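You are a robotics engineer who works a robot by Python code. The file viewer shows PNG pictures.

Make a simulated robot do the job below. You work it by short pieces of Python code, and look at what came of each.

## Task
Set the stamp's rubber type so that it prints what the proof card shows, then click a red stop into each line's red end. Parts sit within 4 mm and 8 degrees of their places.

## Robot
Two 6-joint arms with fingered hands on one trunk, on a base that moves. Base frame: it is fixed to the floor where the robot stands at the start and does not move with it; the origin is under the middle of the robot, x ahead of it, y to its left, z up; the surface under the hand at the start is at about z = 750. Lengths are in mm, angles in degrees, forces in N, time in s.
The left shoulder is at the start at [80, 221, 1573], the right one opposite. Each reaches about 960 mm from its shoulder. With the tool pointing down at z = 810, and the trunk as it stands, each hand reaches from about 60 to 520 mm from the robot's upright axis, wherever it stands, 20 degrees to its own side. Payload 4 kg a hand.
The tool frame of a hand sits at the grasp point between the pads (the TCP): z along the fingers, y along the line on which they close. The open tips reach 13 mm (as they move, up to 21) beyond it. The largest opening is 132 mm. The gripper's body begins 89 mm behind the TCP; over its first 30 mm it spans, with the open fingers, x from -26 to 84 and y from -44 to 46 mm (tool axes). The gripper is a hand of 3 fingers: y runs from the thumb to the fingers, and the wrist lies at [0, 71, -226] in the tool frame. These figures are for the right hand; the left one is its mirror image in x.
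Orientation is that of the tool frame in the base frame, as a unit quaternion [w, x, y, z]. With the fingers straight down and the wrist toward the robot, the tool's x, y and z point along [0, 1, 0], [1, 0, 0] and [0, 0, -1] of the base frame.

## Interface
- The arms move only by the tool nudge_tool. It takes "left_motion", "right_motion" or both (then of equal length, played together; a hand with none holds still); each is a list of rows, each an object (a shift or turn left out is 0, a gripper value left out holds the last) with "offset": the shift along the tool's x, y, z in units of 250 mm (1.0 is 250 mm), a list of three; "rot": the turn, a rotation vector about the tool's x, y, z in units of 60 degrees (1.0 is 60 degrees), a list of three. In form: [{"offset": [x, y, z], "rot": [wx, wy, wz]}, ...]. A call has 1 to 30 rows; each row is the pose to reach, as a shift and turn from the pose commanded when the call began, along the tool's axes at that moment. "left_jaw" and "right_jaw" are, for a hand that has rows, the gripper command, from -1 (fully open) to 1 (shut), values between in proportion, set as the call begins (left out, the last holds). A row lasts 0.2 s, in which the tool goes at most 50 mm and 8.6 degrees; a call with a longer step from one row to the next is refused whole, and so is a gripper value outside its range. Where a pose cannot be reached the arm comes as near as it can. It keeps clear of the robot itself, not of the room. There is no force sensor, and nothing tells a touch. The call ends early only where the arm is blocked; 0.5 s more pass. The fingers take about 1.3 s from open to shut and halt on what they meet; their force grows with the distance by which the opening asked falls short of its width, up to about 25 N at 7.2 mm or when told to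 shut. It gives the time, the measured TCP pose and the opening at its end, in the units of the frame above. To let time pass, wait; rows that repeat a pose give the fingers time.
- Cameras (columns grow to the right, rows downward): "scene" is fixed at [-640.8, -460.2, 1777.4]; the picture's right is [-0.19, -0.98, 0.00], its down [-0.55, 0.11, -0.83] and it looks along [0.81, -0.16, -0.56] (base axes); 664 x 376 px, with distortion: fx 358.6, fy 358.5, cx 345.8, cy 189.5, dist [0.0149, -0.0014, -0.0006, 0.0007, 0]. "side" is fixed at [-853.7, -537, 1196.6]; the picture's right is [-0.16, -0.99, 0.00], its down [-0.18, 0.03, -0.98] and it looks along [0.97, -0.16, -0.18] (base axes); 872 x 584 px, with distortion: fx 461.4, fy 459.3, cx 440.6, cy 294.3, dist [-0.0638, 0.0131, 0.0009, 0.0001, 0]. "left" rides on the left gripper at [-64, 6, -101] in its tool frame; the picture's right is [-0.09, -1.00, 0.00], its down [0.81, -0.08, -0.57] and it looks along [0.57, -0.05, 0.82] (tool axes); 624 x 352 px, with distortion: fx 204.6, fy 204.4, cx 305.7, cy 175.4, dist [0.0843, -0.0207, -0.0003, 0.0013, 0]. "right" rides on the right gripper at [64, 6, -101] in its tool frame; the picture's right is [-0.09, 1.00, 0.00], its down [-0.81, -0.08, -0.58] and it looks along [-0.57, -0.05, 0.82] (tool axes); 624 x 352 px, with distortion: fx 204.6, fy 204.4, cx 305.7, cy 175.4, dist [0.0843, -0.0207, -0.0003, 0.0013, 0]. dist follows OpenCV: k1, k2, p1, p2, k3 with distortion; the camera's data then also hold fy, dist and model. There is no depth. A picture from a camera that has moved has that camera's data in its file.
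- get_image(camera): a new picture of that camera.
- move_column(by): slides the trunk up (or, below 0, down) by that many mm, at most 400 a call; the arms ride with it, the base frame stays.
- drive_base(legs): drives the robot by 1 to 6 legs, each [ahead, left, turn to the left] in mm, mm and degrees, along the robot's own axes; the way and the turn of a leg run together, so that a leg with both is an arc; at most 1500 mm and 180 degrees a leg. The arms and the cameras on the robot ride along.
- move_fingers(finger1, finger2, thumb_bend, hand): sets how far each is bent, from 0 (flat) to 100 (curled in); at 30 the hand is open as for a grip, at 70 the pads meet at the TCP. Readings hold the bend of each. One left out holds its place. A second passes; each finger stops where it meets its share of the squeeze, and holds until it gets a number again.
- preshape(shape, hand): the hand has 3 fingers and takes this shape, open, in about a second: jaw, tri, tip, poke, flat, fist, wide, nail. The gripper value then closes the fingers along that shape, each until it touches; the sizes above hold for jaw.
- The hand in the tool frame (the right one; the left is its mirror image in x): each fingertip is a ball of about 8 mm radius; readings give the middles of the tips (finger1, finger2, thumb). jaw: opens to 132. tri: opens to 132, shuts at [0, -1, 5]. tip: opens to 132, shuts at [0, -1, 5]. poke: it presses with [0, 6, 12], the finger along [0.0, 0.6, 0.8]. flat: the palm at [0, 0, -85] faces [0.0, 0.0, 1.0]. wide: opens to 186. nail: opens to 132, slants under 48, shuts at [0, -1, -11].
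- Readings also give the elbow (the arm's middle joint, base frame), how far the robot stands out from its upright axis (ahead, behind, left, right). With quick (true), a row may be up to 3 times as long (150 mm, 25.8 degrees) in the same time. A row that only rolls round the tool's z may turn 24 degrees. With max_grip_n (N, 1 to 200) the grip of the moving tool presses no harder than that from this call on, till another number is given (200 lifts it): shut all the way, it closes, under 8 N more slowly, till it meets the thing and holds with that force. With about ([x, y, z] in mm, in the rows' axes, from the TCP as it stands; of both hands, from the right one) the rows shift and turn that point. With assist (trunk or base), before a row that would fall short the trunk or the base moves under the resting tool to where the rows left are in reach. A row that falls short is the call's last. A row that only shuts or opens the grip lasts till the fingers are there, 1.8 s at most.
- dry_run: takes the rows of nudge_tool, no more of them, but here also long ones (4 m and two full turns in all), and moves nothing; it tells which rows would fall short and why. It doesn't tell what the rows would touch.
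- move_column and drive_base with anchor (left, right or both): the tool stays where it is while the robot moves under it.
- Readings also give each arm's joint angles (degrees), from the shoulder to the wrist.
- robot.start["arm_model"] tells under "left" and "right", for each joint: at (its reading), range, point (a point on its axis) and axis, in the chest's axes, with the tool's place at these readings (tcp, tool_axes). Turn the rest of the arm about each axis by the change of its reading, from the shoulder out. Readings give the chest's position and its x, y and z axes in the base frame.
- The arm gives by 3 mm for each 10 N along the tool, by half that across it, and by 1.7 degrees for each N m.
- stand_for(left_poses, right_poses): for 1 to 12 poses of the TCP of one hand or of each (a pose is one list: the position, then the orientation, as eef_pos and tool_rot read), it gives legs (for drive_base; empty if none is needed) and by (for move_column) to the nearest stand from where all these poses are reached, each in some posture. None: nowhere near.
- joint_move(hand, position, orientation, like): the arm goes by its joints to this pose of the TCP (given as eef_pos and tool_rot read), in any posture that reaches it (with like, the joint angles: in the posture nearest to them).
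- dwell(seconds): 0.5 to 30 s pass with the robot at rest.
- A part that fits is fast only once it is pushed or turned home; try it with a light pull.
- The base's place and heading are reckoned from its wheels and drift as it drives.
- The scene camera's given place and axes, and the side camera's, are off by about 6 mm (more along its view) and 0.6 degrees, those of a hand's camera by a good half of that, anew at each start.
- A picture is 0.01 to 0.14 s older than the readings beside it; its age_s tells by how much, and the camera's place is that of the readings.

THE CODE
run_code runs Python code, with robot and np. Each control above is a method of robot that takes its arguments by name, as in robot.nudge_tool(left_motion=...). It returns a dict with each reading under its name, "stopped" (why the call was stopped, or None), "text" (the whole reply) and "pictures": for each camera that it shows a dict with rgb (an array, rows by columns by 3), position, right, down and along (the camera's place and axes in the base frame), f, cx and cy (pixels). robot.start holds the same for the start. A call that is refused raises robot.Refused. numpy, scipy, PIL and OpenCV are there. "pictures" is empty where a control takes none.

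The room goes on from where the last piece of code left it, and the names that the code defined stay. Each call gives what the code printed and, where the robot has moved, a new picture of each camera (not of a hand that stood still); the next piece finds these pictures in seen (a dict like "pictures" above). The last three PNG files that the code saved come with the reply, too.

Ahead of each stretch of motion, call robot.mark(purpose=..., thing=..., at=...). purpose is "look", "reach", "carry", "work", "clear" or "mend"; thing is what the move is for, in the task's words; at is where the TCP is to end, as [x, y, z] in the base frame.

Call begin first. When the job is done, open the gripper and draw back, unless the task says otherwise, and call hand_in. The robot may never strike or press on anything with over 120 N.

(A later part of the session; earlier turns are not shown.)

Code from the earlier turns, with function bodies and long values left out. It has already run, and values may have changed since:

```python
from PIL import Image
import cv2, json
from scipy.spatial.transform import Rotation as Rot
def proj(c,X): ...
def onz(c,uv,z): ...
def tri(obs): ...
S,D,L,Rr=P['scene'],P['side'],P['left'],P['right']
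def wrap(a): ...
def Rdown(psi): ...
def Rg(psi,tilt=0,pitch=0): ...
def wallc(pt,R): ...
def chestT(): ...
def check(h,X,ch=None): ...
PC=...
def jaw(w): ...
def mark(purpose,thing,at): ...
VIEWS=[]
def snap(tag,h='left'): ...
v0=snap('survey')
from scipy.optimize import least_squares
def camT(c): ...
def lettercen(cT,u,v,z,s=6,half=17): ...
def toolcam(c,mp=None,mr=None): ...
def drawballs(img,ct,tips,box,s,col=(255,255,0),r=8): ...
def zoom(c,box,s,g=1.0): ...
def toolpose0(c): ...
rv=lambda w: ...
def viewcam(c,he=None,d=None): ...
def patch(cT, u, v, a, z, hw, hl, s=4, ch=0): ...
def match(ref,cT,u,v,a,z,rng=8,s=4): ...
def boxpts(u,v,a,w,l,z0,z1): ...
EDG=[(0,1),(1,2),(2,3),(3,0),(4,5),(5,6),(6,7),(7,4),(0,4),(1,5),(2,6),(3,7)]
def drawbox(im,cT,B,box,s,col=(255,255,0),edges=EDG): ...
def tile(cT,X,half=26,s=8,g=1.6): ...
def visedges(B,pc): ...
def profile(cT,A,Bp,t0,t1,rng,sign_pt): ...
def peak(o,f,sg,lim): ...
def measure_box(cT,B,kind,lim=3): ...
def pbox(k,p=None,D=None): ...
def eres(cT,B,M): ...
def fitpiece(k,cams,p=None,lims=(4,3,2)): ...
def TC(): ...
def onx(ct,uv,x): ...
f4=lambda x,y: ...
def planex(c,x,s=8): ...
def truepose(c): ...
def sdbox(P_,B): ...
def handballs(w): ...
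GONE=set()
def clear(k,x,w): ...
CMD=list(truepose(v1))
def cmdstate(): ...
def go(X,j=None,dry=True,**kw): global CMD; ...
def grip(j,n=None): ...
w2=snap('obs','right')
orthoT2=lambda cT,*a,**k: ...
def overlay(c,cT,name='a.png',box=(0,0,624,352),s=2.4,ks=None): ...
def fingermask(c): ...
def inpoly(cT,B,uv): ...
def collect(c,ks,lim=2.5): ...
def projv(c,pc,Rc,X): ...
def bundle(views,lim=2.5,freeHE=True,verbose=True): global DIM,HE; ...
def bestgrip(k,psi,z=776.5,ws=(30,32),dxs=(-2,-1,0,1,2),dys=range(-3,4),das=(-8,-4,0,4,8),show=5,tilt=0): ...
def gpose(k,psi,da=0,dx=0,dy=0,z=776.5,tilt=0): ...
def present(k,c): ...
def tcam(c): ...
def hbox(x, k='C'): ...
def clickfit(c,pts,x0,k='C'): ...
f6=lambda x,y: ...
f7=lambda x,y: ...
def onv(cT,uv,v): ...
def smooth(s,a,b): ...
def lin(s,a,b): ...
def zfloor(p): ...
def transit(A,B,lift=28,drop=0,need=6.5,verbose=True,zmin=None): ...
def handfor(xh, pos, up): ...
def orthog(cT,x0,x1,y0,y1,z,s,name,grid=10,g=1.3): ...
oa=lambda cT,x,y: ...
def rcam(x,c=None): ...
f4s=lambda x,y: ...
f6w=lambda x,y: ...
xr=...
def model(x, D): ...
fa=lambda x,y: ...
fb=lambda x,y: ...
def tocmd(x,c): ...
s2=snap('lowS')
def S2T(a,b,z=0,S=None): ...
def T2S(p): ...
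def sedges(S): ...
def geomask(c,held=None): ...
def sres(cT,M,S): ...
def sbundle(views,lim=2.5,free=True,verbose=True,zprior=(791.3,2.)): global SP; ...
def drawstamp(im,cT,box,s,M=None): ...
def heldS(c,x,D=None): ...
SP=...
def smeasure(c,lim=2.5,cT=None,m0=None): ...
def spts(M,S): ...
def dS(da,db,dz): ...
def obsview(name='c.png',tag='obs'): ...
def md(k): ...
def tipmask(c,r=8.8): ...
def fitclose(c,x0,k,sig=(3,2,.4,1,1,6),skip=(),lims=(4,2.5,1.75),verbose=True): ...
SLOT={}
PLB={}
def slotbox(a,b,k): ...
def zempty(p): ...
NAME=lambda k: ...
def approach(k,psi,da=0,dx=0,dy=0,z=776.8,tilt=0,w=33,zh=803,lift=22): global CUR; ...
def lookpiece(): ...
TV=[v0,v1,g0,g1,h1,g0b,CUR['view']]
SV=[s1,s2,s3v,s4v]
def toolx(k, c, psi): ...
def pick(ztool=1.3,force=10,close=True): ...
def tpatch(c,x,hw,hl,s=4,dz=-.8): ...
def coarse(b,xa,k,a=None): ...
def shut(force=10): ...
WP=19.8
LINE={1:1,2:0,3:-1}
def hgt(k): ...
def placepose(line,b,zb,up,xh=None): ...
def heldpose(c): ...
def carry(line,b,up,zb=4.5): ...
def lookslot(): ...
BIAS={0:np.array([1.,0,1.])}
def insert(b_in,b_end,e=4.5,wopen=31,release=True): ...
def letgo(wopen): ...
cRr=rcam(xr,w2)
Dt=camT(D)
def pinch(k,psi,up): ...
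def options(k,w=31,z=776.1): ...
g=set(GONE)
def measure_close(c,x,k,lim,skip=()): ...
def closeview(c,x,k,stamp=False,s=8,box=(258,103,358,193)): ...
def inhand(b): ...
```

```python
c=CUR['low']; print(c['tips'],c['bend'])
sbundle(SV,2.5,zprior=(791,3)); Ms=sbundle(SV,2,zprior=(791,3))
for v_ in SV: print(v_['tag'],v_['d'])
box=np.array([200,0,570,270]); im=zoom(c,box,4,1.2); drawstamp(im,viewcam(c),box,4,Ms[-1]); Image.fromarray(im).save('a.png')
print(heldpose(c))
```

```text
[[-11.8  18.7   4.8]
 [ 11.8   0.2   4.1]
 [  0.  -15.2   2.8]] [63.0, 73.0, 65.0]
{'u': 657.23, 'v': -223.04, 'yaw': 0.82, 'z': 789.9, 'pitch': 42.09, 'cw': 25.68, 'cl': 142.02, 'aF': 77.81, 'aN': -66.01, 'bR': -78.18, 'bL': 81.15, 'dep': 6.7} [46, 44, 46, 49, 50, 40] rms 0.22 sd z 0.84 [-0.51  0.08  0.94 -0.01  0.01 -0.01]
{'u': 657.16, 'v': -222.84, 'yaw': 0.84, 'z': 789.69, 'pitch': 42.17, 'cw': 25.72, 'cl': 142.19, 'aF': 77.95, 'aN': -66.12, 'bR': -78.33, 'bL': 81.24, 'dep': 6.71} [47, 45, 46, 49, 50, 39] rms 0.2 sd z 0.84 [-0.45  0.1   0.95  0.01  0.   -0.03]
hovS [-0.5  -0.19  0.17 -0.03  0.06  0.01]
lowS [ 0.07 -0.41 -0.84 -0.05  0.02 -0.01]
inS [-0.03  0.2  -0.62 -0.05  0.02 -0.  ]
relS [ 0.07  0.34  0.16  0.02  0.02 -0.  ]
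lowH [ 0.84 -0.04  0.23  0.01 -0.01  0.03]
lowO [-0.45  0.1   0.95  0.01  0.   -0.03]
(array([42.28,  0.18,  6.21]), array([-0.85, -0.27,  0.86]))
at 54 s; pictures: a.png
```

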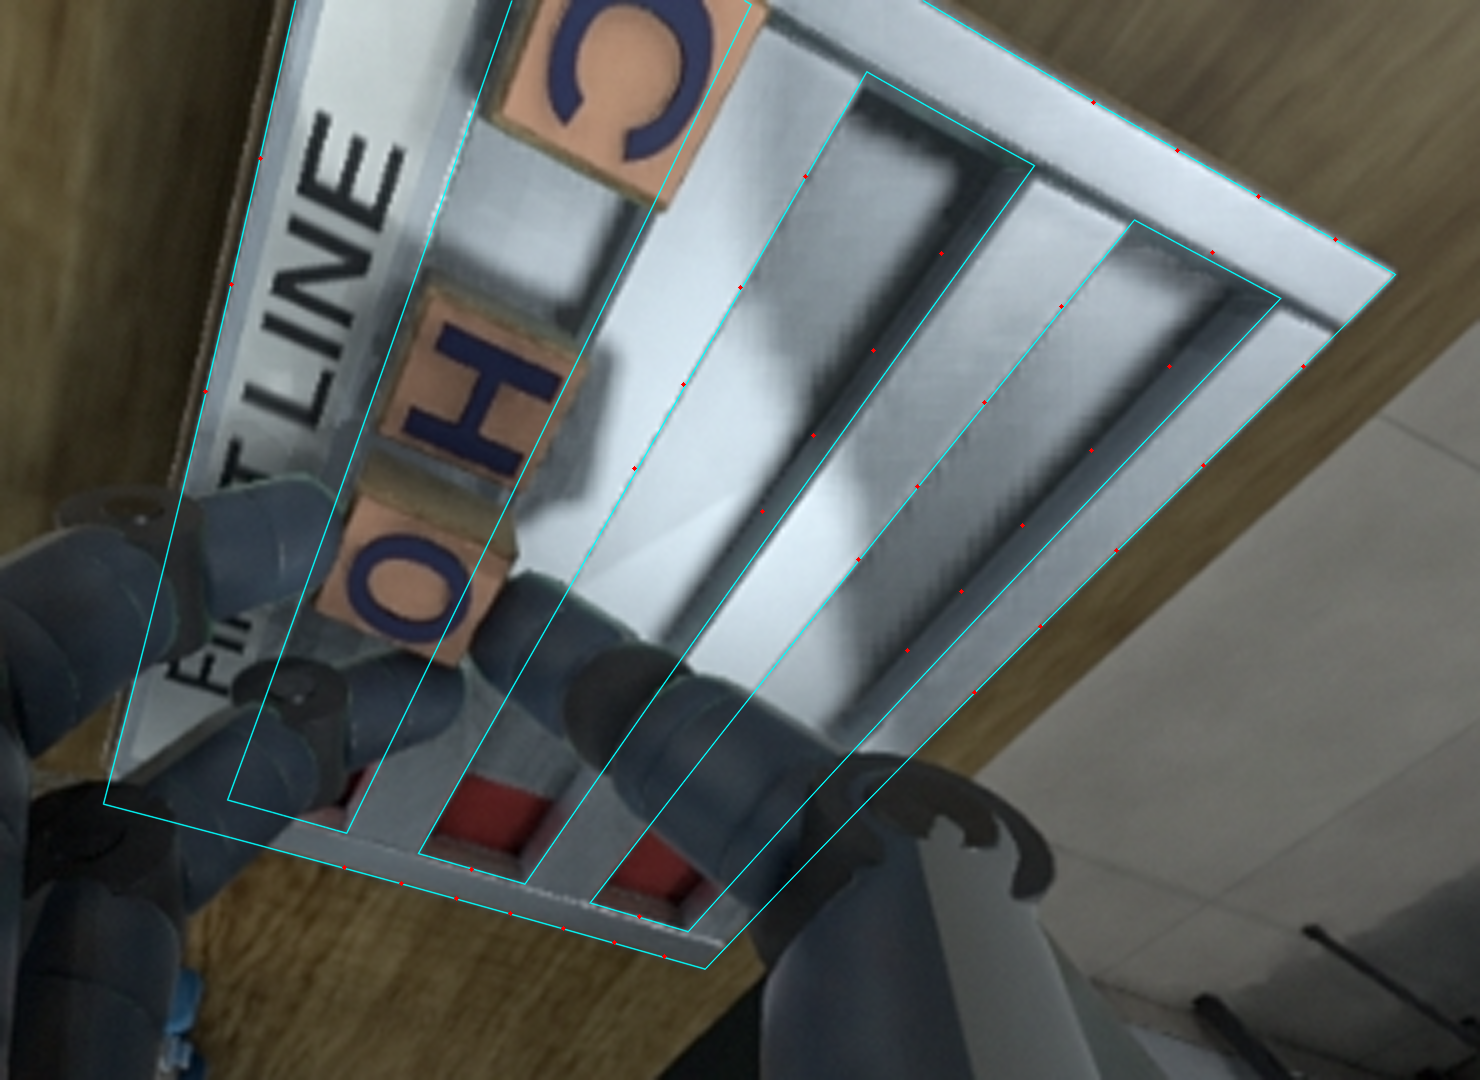

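```python
for k_ in PLB: PLB[k_]=slotbox(*SLOT[k_],k_)
PLB['H']=slotbox(42,-40.7,'H'); c['placed']=list(PLB.values())
insert(0.3,-20.5,e=4.3,wopen=33)
orthog(viewcam(CUR['rel']),675,725,-305,-225,SP['z']+10.5,16,'b.png',grid=10);
```

```text
t 55.6 rows 9 margin 37 read-cmd [-0.2 -1.6  0.4  0.1  0.  -0.2] open 11.3 chest 1538.3
in hand [-6.82  2.63  2.01  4.24 -2.25 18.32] n 13 rms 0.14
slip [ 0.   0.3  0.2  4.2 -2.6  0.6] foot [ -0.48 -21.4   -4.96] angles [-0.38 -3.16  3.44]
t 56.9 open 32.0 [[-12.1, 24.2, 6.8], [12.5, 22.6, 5.1], [-0.2, -24.4, 3.5]] [59.0, 61.0, 61.0]
in hand [-6.19  1.51  4.21  0.98 -1.83 17.78] n 24 rms 0.22
set at a,b,top [ -0.56 -20.36  11.74] turn 0.1
at 57 s; pictures: scene, left, side, a.png, c.png, b.png
```

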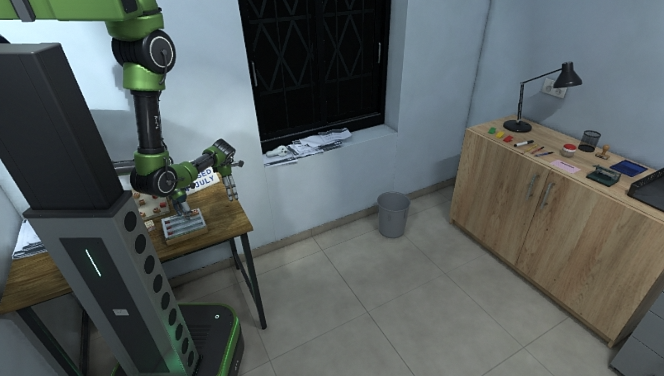

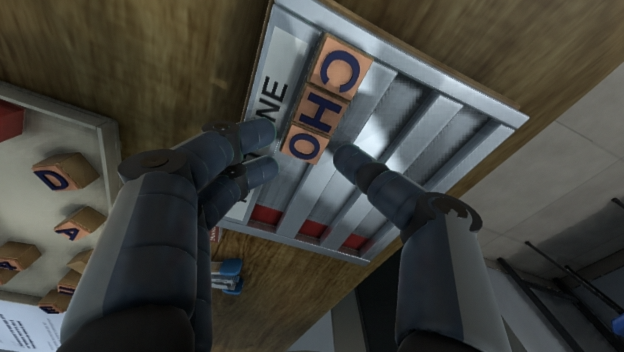

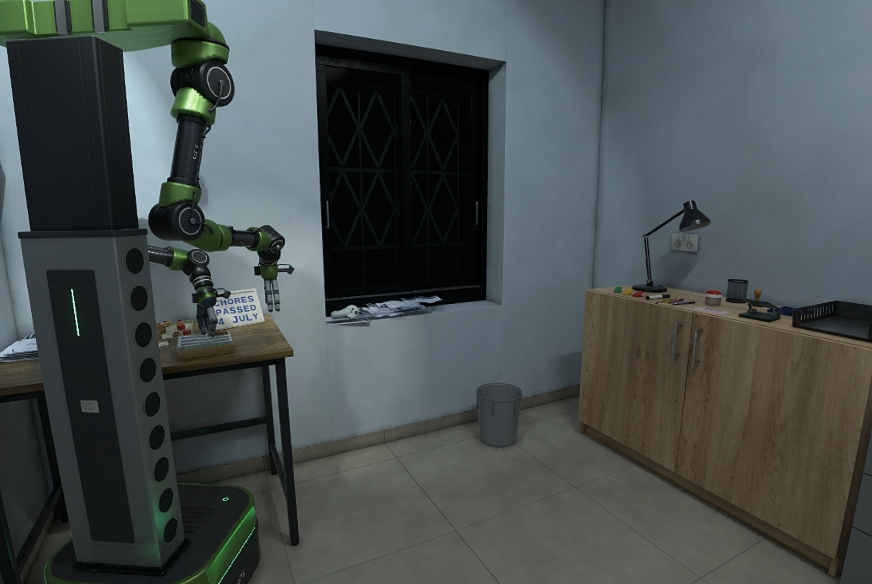

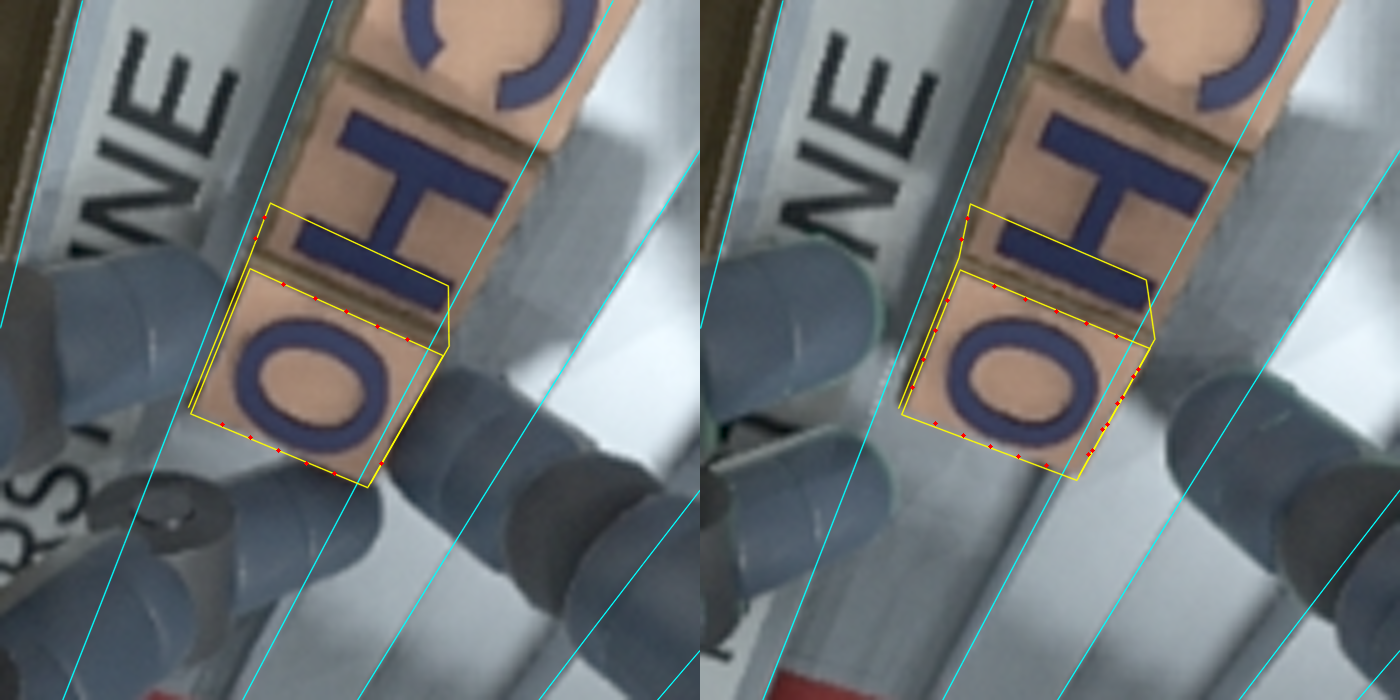

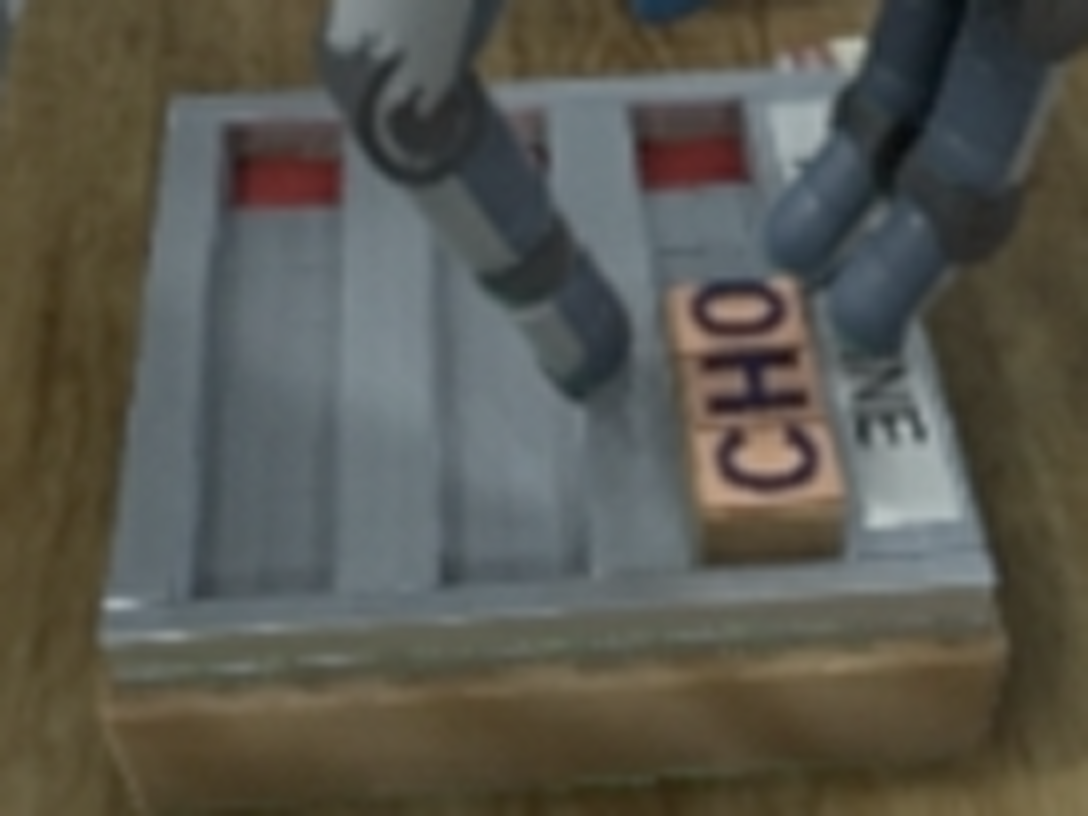

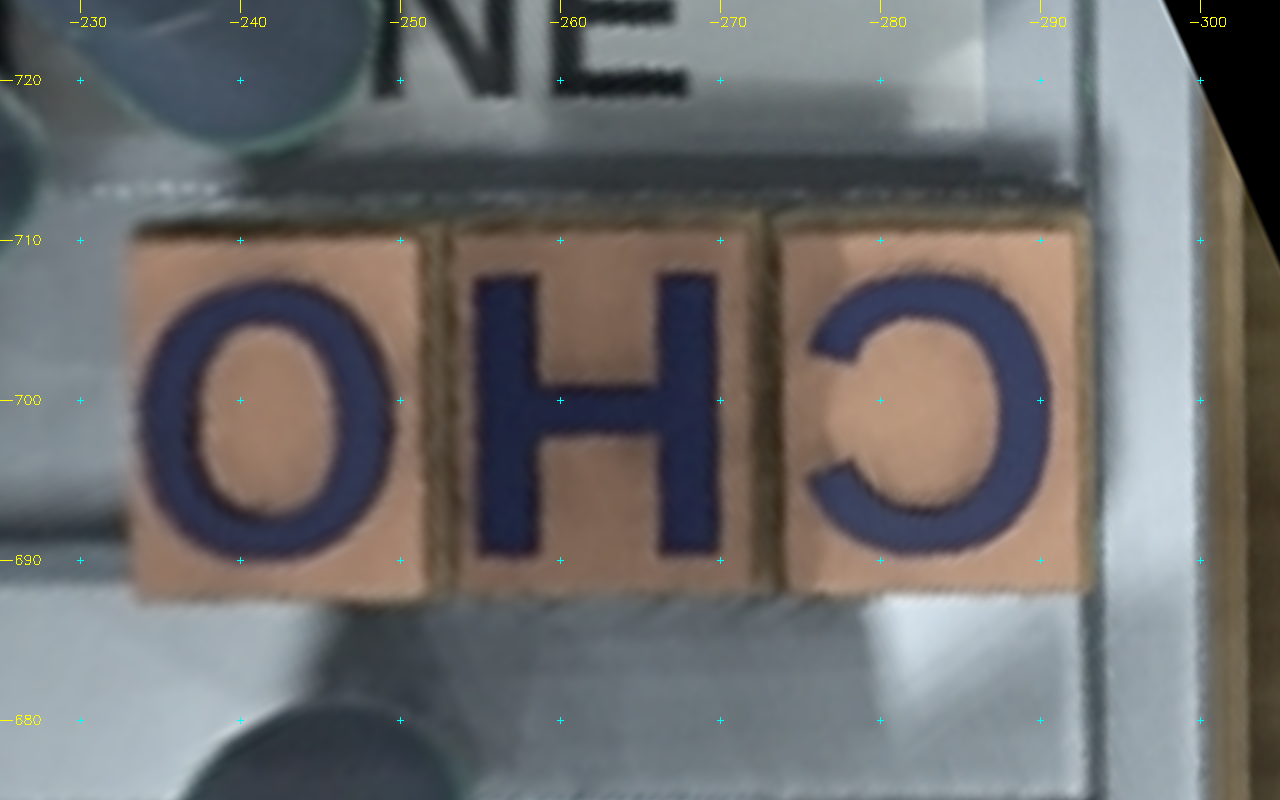

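```python
WP=20.1; SLOT['H']=(41.8,-40.7); SLOT['C']=(41.8,-60.9)
_mc=measure_close
def measure_close(c,x,k,lim,skip=()):
    M=_mc(c,x,k,lim,skip)
    return [m for m in M if min(m[0],m[1])>=4] if 'bot' in skip else M
def fetch(k,up,psi=None,**kw):
    sg=1 if up==0 else -1
    if psi is None: psi=-50+wrap(PC[k][2]+up+50)
    a=dict(da=16*sg,dx=6.3*sg,dy=-2.4,w=32); a.update(kw); zt_=a.pop('ztool',1.0); close=a.pop('close',True)
    G=gpose(k,psi,a['da'],a['dx'],a['dy'],pbox(k)[4,2]+zt_,a.get('tilt',0)); print('planned',G,clear(k,G,a['w']))
    approach(k,psi,**a)
    if CUR['ok']: pick(ztool=zt_,close=close)
fetch('R',-180)
```

```text
planned [1024.39   -9.15  775.8  -129.15    0.      0.  ] ('S1', 3.6)
transit (0, 1, 6, -25) margin 6.9 wall 95 rows 22
t 62.7 rows 22 margin 7 read-cmd [-0.7  0.1  2.1  0.1 -0.2 -0.2] open 32.0 chest 1538.0
R moved [0.1 0.2 0.3] n 14 rms 0.43 true-cmd [ 0.6 -1.   0.6] d [ 0.97 -0.42 -0.89  0.21 -0.02 -0.01]
clearance ('S1', 3.4)
t 64.0 rows 4 margin 43 read-cmd [-0.  -0.2  1.7  0.3 -0.1 -0. ] open 32.0 chest 1538.0
in hand [  7.29   1.65   1.05   0.02  -0.03 -14.65] n 27 rms 0.21
t 65.2 open 13.2 [[-11.9, 6.6, 5.7], [12.1, 19.4, 5.1], [0.8, -19.1, 3.7]] [70.0, 63.0, 65.0]
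coarse 0.95 [  7.06  -0.1    1.05   0.02  -0.03 -15.65]
in hand [  7.31   0.08   0.89   0.36  -0.42 -15.69] n 19 rms 0.24
at 65 s; pictures: scene, left, side, a.png
```

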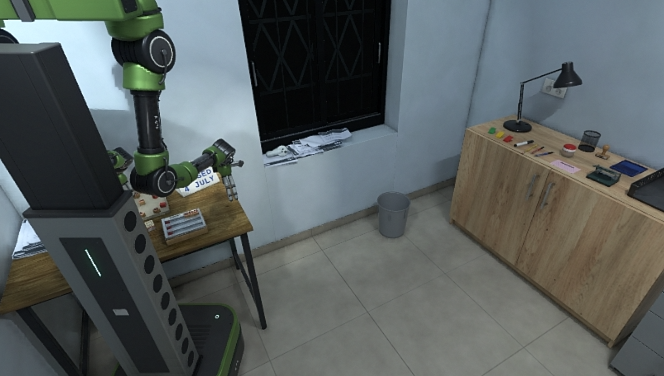

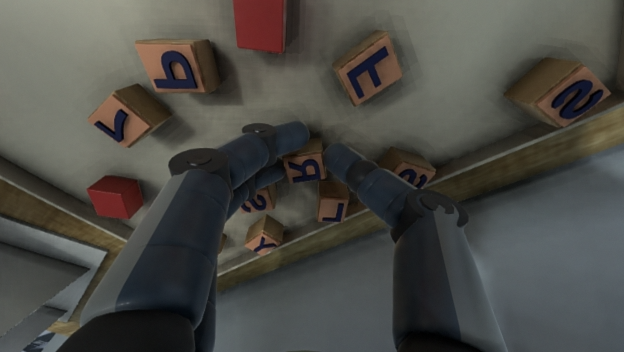

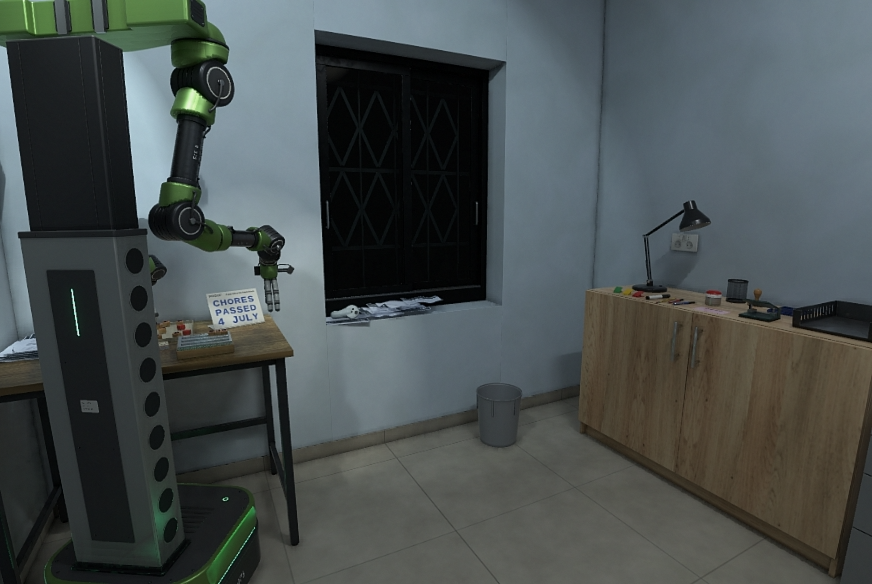

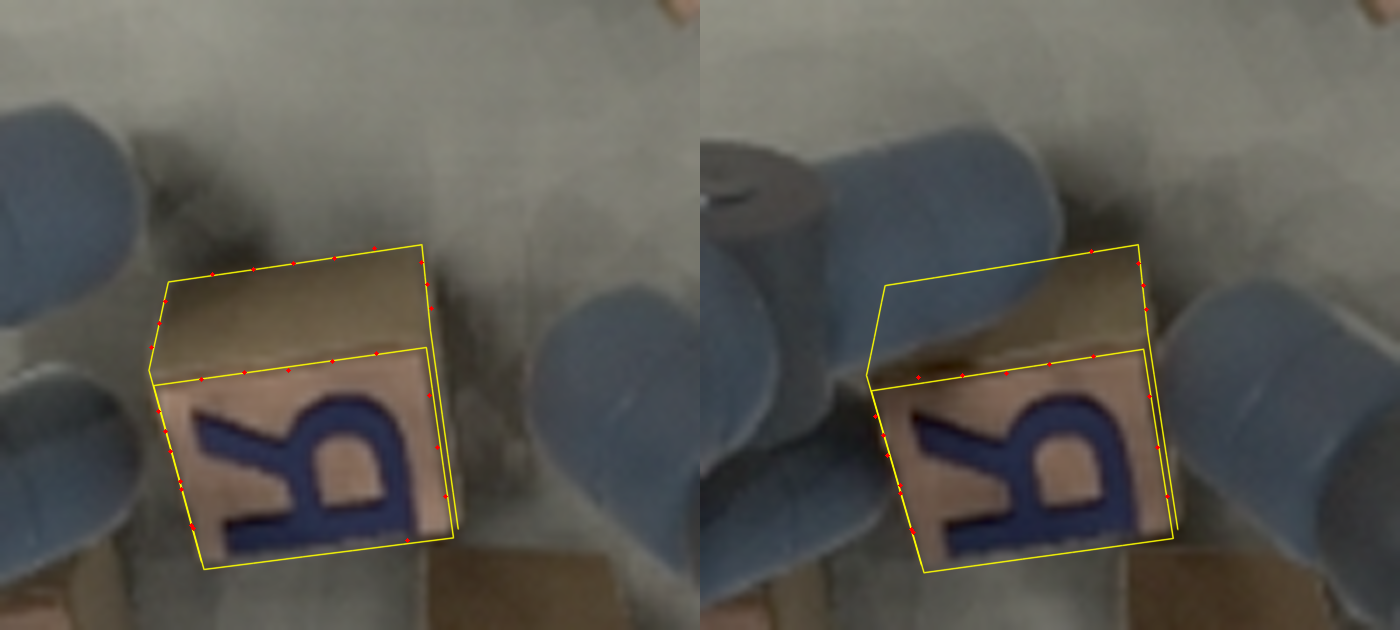

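```python
BIAS[-180]=np.array([.5,-1,1.2])
carry(1,3.2,-180)
c=CUR['low']; sbundle(SV,2.5,zprior=(790,3)); Ms=sbundle(SV,2,zprior=(790,3)); print(heldpose(c),SP['pitch'])
box=np.array([130,0,500,270]); im=zoom(c,box,4,1.2); drawstamp(im,viewcam(c),box,4,Ms[-1]); Image.fromarray(im).save('b.png')
```

```text
transit (0, 1, 0, 0) margin 39.0 wall 97 rows 14
t 69.1 rows 14 margin 39 read-cmd [-0.9 -1.2  0.3  0.1 -0.2 -0. ] open 11.8 chest 1538.0
in hand [  8.13   1.11   0.32  -1.73   0.21 -16.16] n 14 rms 0.28
 [26] rms 0.43 sd z 0.0 [ 0.68 -0.21  1.02  0.01  0.06 -0.03]
foot a,b,z [-2.01  2.45  4.77] angles [ 0.49  0.14 -2.27] true-cmd [ 0.45 -1.19  0.9 ]
{'u': 657.04, 'v': -222.77, 'yaw': 0.84, 'z': 789.4, 'pitch': 42.12, 'cw': 25.59, 'cl': 142.33, 'aF': 78.02, 'aN': -66.2, 'bR': -78.38, 'bL': 81.41, 'dep': 6.44} [46, 43, 46, 49, 49, 40, 26] rms 0.25 sd z 0.45 [ 0.58 -0.08  0.85  0.02  0.05 -0.04]
{'u': 657.02, 'v': -222.73, 'yaw': 0.85, 'z': 789.38, 'pitch': 42.13, 'cw': 25.6, 'cl': 142.29, 'aF': 78.04, 'aN': -66.21, 'bR': -78.41, 'bL': 81.38, 'dep': 6.45} [47, 45, 46, 50, 50, 39, 26] rms 0.24 sd z 0.45 [ 0.57 -0.06  0.85  0.02  0.06 -0.04]
(array([40.19,  2.48,  4.92]), array([-179.53,    0.13,   -2.26])) 42.131052320751905
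at 69 s; pictures: scene, left, side, a.png, c.png, b.png
```

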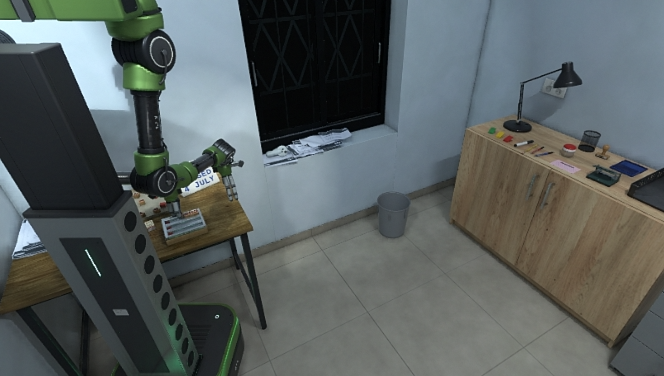

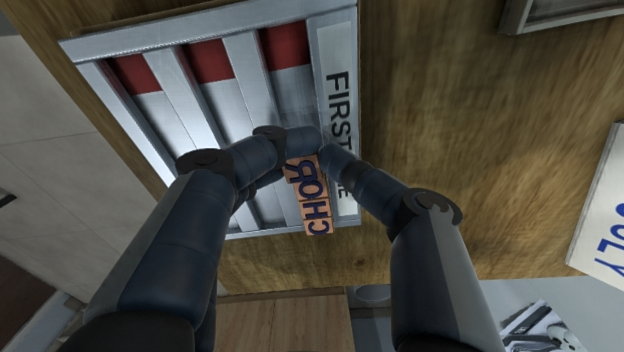

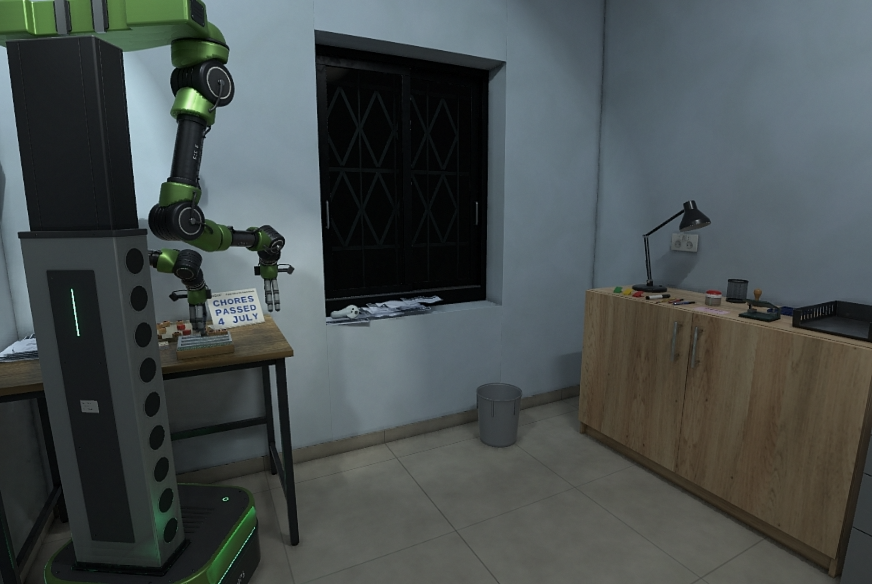

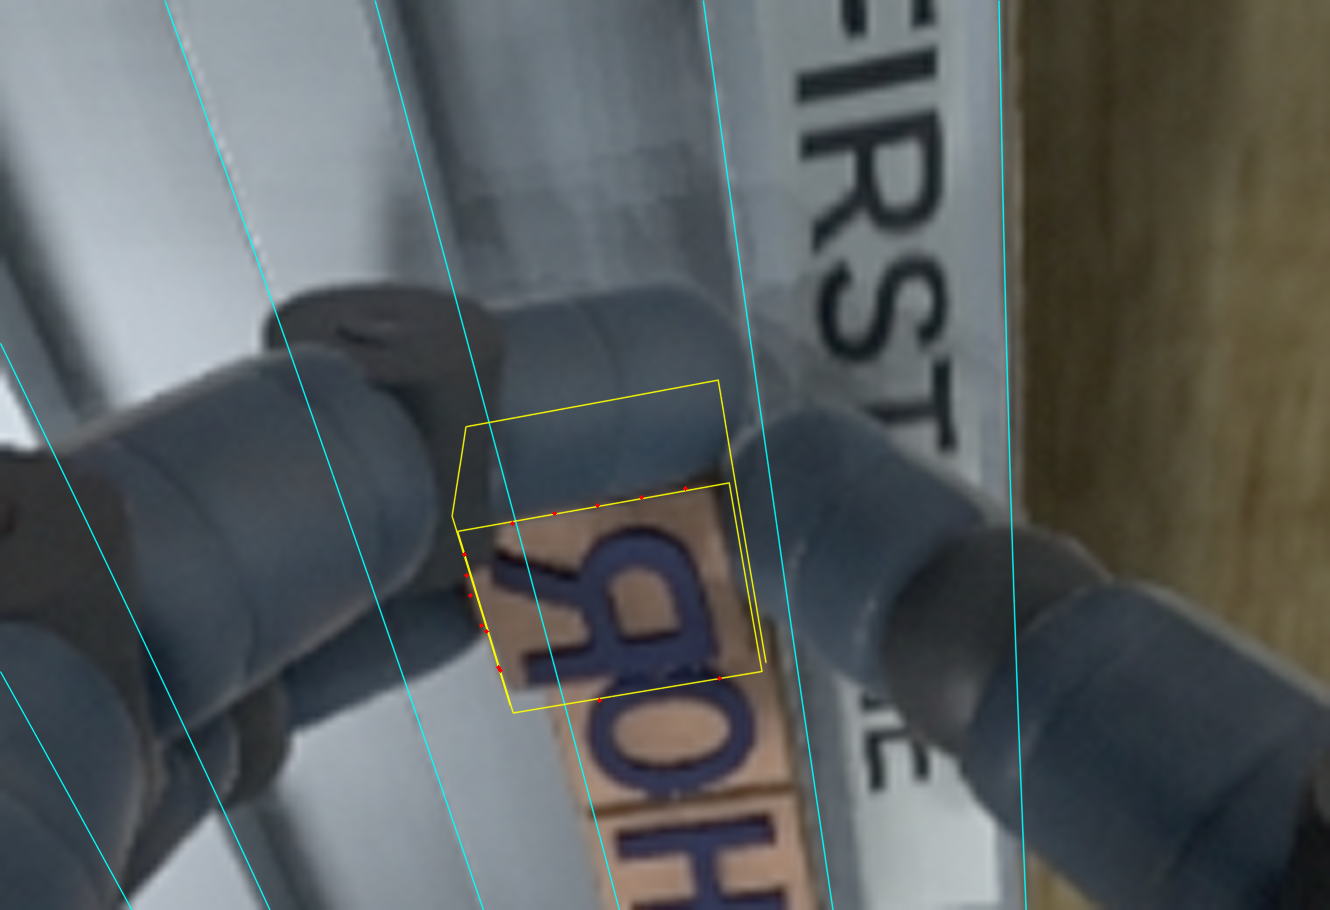

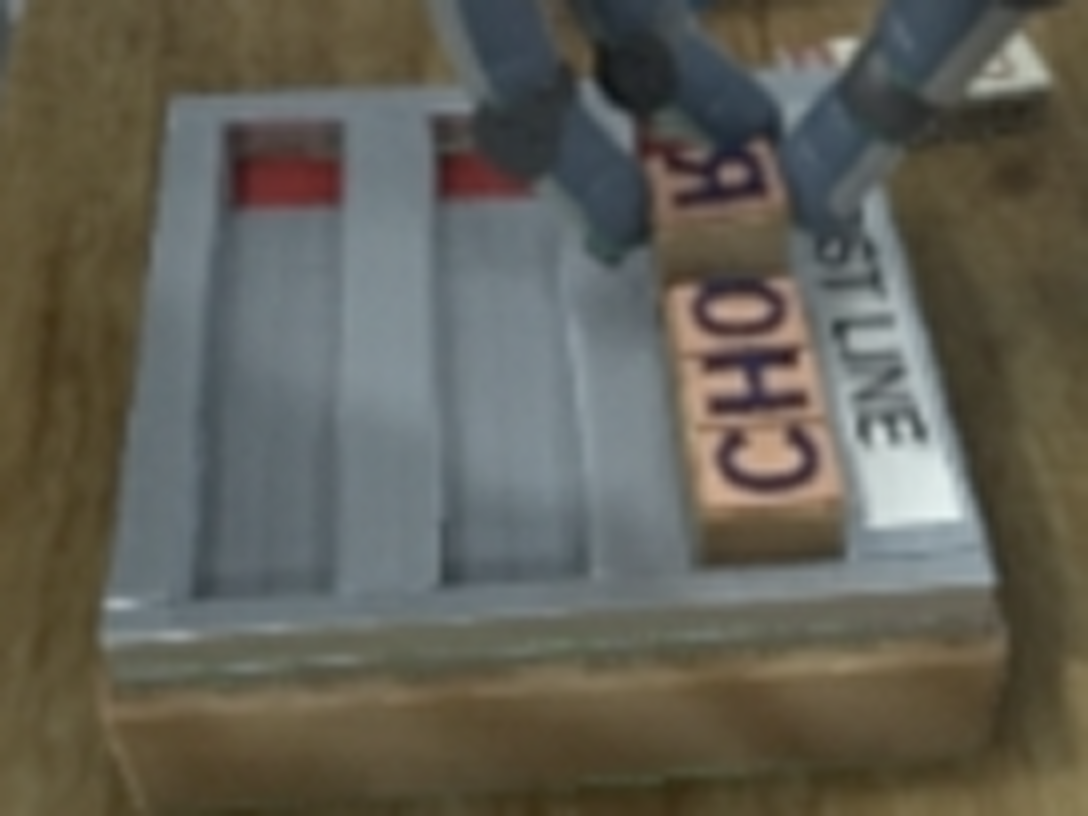

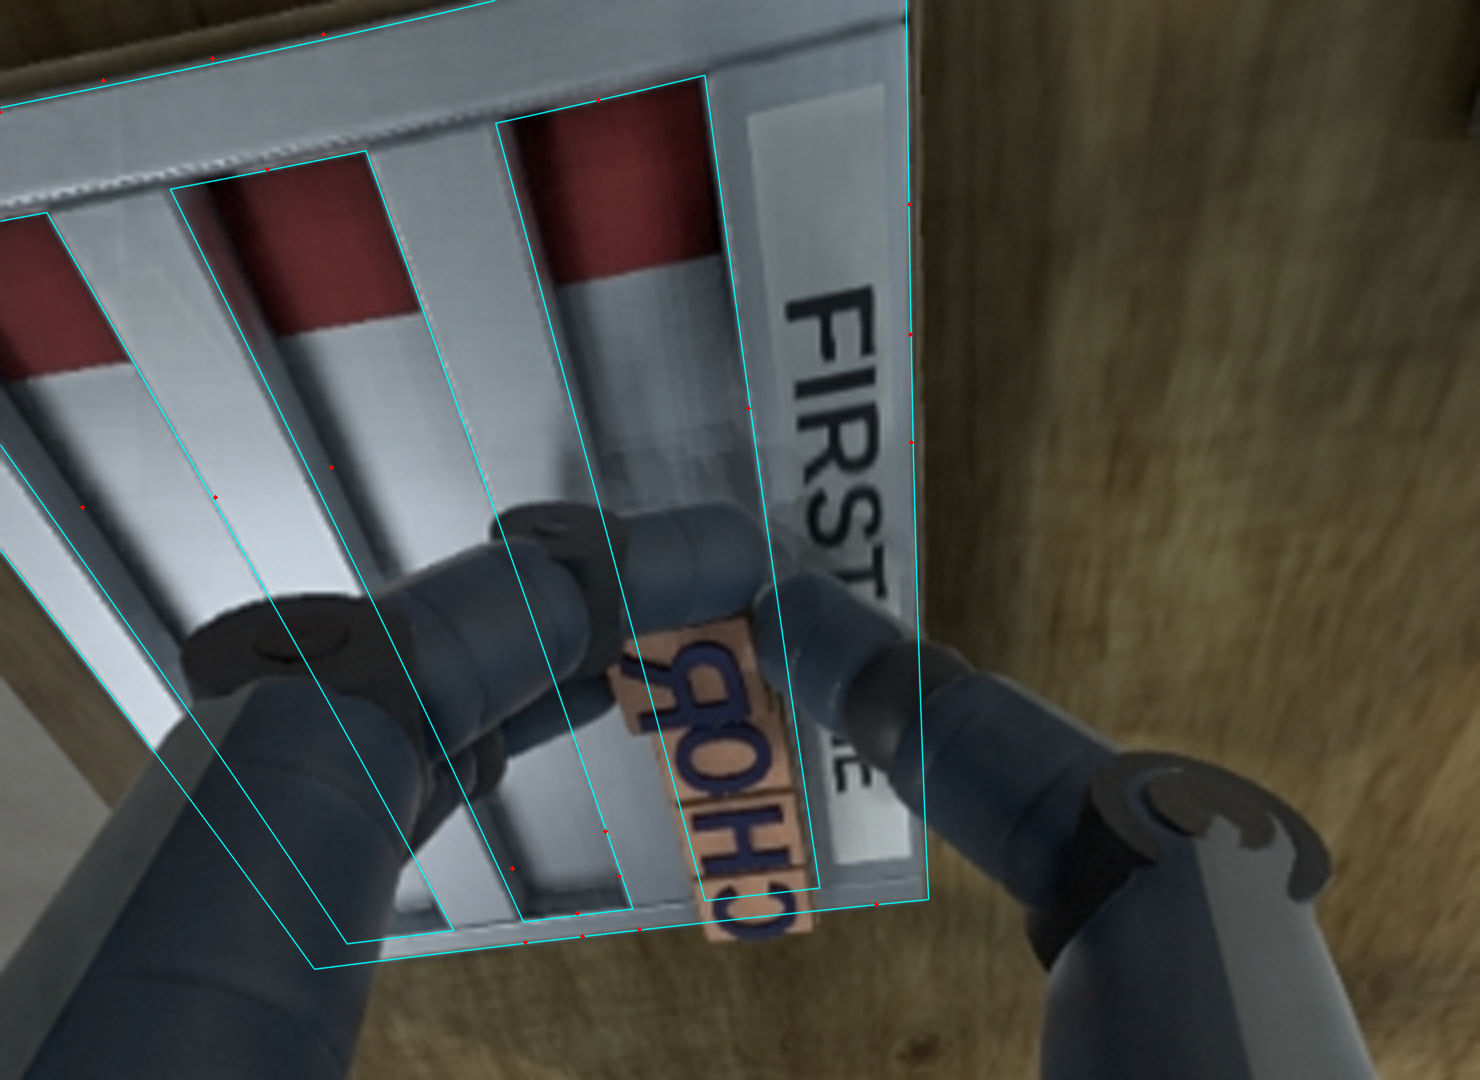

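```python
def glyph(b,x0,rng=3,drs=np.arange(-4,4.1,.5)):
    ref=cv2.GaussianBlur(tpatch(CUR['at'],CUR['xa'],7,9,6),(0,0),1.5); best=[]
    def norm(im): return np.dstack([np.log(im[...,0]+10)-np.log(cv2.GaussianBlur(im[...,0],(0,0),20)+10),2*(im[...,0]-im[...,2])/(im.sum(-1)+15)]).astype(np.float32)
    ref=norm(ref)
    for dr in drs:
        x=x0.copy(); x[5]+=dr; big=norm(cv2.GaussianBlur(tpatch(b,x,7+rng,9+rng,6),(0,0),1.5)); R_=cv2.matchTemplate(big,ref,cv2.TM_CCOEFF_NORMED); i,j=np.unravel_index(np.argmax(R_),R_.shape)
        x[:3]+=rv(x[3:])@[j/6-rng,rng-i/6,0]; best.append((R_[i,j],x))
    sc_=np.array([b_[0] for b_ in best]); w=np.exp((sc_-sc_.max())/.003); x=(np.array([b_[1] for b_ in best])*w[:,None]).sum(0)/w.sum()
    print('glyph',sc_.max().round(2),x); return x
xg=glyph(CUR['gv'],np.array([7.31,.08,.95,.2,-.2,-15.69])); xl=glyph(c,xg); CUR['xh']=xl; print(heldpose(c))
# right camera on the stamp
def calobs(w,xr0,m0=None):
    x=xr0.copy(); w['placed']=w.get('placed',[])
    for lim in (2,1.5):
        M=smeasure(w,lim,cT=rcam(x,w),m0=np.zeros((352,624),np.uint8) if m0 is None else m0)
        x=least_squares(lambda y:np.r_[sres(rcam(y,w),M,SP)*2,(y-xr0)/[2,2,2,.3,.3,.3]],x).x
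    return x
xr2=calobs(w2,xr); print(xr,xr2)
def obsfit(w,c,name='b.png'):
    m=np.zeros((352,624),np.uint8); cR=rcam(xr2,w); p,R=truepose(c)
    for t,x_ in zip(np.array(c['tips']),(-12,12,0)):
        H=handballs(2*(abs(t[1])-8.3)); H=H[np.abs(H[:,0]-x_)<1]
        for b in H: cv2.circle(m,tuple(np.int32(proj(cR,p+R@b[:3]))),int(b[3]*.8+2),1,-1)
    Bh=p+model(CUR['xh'],np.array([20,24,18.9,1,1.8]) if md(CUR['k'])[3] else md(CUR['k']))@R.T
    w['placed']=list(PLB.values())+[Bh]; x=calobs(w,xr2,m); cR=rcam(x,w)
    cen=proj(cR,Bh.mean(0)); box=np.int32([cen[0]-35,cen[1]-30,cen[0]+35,cen[1]+25]); im=zoom(w,box,16,1.25); drawstamp(im,cR,box,16); drawbox(im,cR,Bh[:8],box,16,edges=[e[:2] for e in visedges(Bh[:8],cR['position'])])
    for B in PLB.values(): drawbox(im,cR,B-[0,0,1.5],box,16,col=(0,255,0),edges=EDG[4:8])
    Image.fromarray(np.ascontiguousarray(im[::-1,::-1])).save(name)
for k_ in PLB: PLB[k_]=slotbox(*SLOT[k_],k_)
obsfit([v_ for v_ in VIEWS if v_['hand']=='right'][-1],c)
Image.fromarray(closeview(c,xl,'R',True,s=10)).save('a.png')
```

```text
glyph 0.98 [  7.05  -0.02   0.95   0.2   -0.2  -15.68]
glyph 0.96 [  7.75   2.03   0.96   0.2   -0.2  -17.85]
(array([40.05,  3.14,  4.27]), array([-177.84,   -0.02,   -0.3 ]))
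[ 2.92  5.79 -9.3   0.13  0.3   0.23] [ 3.28  6.31 -7.53 -0.32  0.37  0.29]
at 69 s; pictures: b.png, a.png
```

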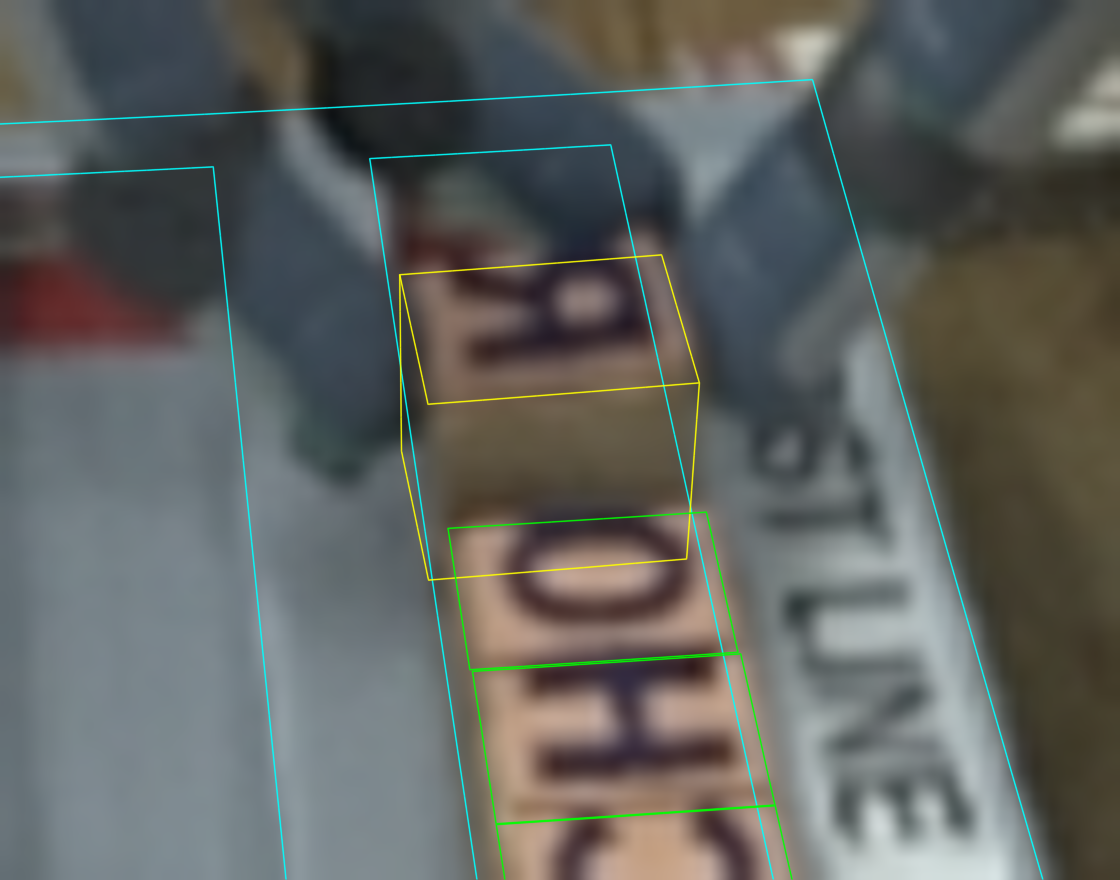

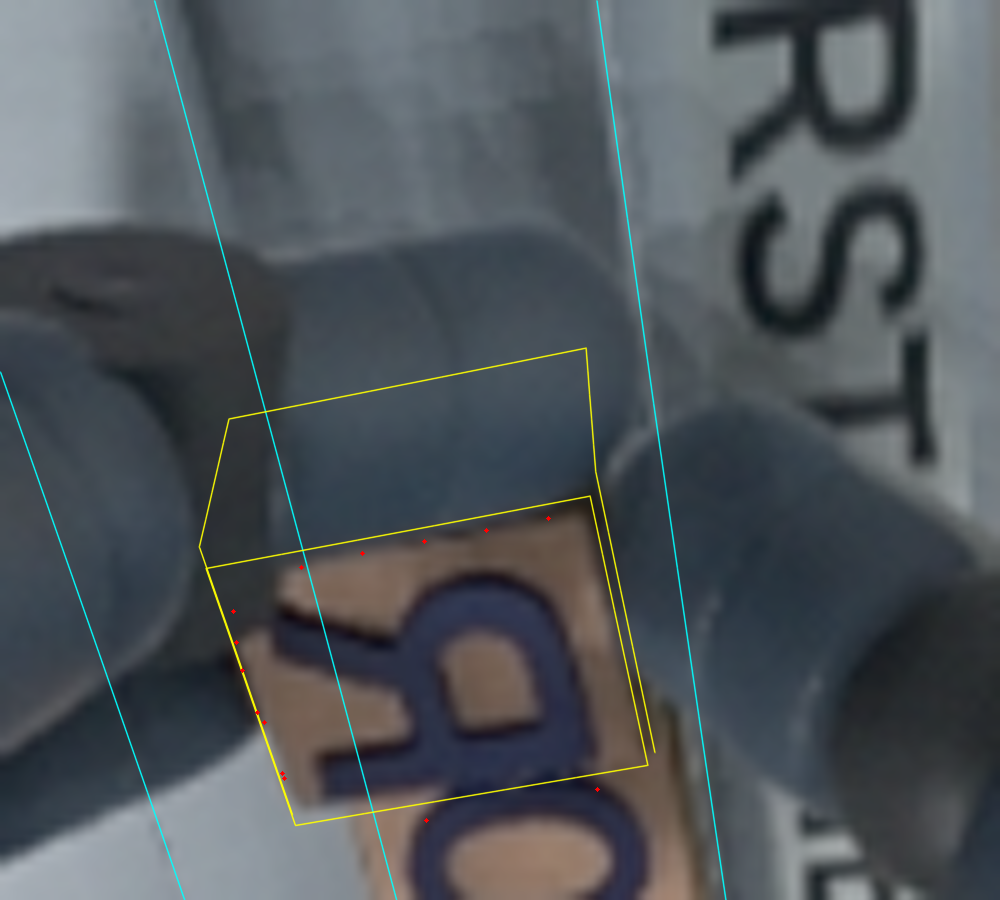

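```python
def track(c,x0,**kw):
    k=CUR['k']
    return glyph(c,x0) if k[0] not in 'rs' else fitclose(c,x0,k,**kw)
def lookslot():
    k=CUR['k']; c=snap('low'+k); viewcam(c); c['held']=model(CUR['xh'],md(k)); c['placed']=list(PLB.values())
    CUR['xh']=track(c,CUR['xh'],sig=(.5,.5,.3,1,1,1),lims=(2.5,1.75))
    sbundle([c],3,free=False,verbose=False); Ms=sbundle([c],2,free=False); SV.append(c); CUR['low']=c
    BIAS[CUR['up']]=truepose(c)[0]-CMD[0]
    foot,ang=heldpose(c); print('foot a,b,z',foot-[LINE[CUR['line']]*SP['pitch'],0,0],'angles',ang-[CUR['up'],0,0],'true-cmd',BIAS[CUR['up']])
    Image.fromarray(closeview(c,CUR['xh'],k,True,s=7,box=(215,85,405,215))).save('a.png'); obsfit(snap('obs','right'),c); return c
def insert(b_in,b_end,e=4.3,wopen=31,release=True):
    k=CUR['k']; c=CUR['low']; ln,up=CUR['line'],CUR['up']; f,_=heldpose(c)
    P_=lambda b,z:tocmd(placepose(ln,b,z,up),c)
    X=[P_(b_in,min(f[2]-1,3)),P_(b_in,.5),P_(b_in,-e*.75)]; n=int(np.ceil(abs(b_end-b_in)/4.5)); 
    X+=[P_(b_in+(b_end-b_in)*t,-e) for t in (np.sin(np.linspace(0,1,n+2)[1:]*np.pi/2) if n else [1])]
    go(np.array(X))
    a=snap('in'+k); viewcam(a); a['held']=c['held']; a['placed']=c['placed']; sbundle([a],2.5,free=False,verbose=False)
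    x0=CUR['xh'].copy(); x=track(a,x0,sig=(1,1,.5,1,1,2),lims=(2.5,1.75),skip=('bot',)); CUR['xh']=x
    foot,ang=heldpose(a); foot=foot-[LINE[ln]*SP['pitch'],0,0]; print('slip',(x-x0).round(1),'foot',foot,'angles',ang-[up,0,0])
    ok=abs(foot[0])<1.5 and foot[2]<-e+1.5 and np.abs(ang-[up,0,0]).max()<4 and np.abs(x-x0)[:2].max()<1.3; CUR['in']=a; CUR['bfinal']=foot[1]
    ims=[closeview(a,x,k,True,s=5,box=(240,70,380,210))]
    if ok and release: ims.append(letgo(wopen))
    else: print('NOT RELEASED')
    Image.fromarray(np.hstack(ims)).save('a.png'); obsview()
def letgo(wopen):
    k=CUR['k']; ln,up=CUR['line'],CUR['up']
    mark('clear',NAME(k),cmdstate()+[0,0,22,0,0,0]); grip(jaw(wopen)); r=snap('rel'+k); viewcam(r); r['held']=CUR['in']['held']; r['placed']=CUR['in']['placed']; sbundle([r],2.5,free=False,verbose=False)
    p,R=truepose(r); top=S2T(LINE[ln]*SP['pitch'],CUR['bfinal'],hgt(k)-SP['dep']); x0=np.r_[R.T@(top-p),np.degrees(Rot.from_matrix(R.T@Rdown(up+SP['yaw'])).as_rotvec())]
    x=track(r,x0,sig=(2,1.5,.5,1,1,3),skip=('bot',),lims=(3,2)); q=T2S(p+R@x[:3]); print('set at a,b,top',q-[LINE[ln]*SP['pitch'],0,0],'turn',(x0[5]-x[5]).round(1))
    SLOT[k]=(q[0],q[1]); PLB[k]=slotbox(q[0],q[1],k); CUR['rel']=r
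    return closeview(r,x,k,True,s=5,box=(240,70,380,210))
CUR['xh']=xl+[0,-.25,0,0,0,.5]
insert(3.0,-.3,wopen=32)
```

```text
t 70.4 rows 5 margin 41 read-cmd [0.8 0.2 0.9 0.3 0.  0.1] open 11.8 chest 1537.5
glyph 0.92 [  8.72   3.43   0.97   0.2   -0.2  -15.43]
slip [ 1.   1.6  0.   0.  -0.   1.9] foot [-1.43  0.39 -2.61] angles [-1.66  0.22  0.1 ]
NOT RELEASED
at 70 s; pictures: scene, left, side, a.png, c.png
```

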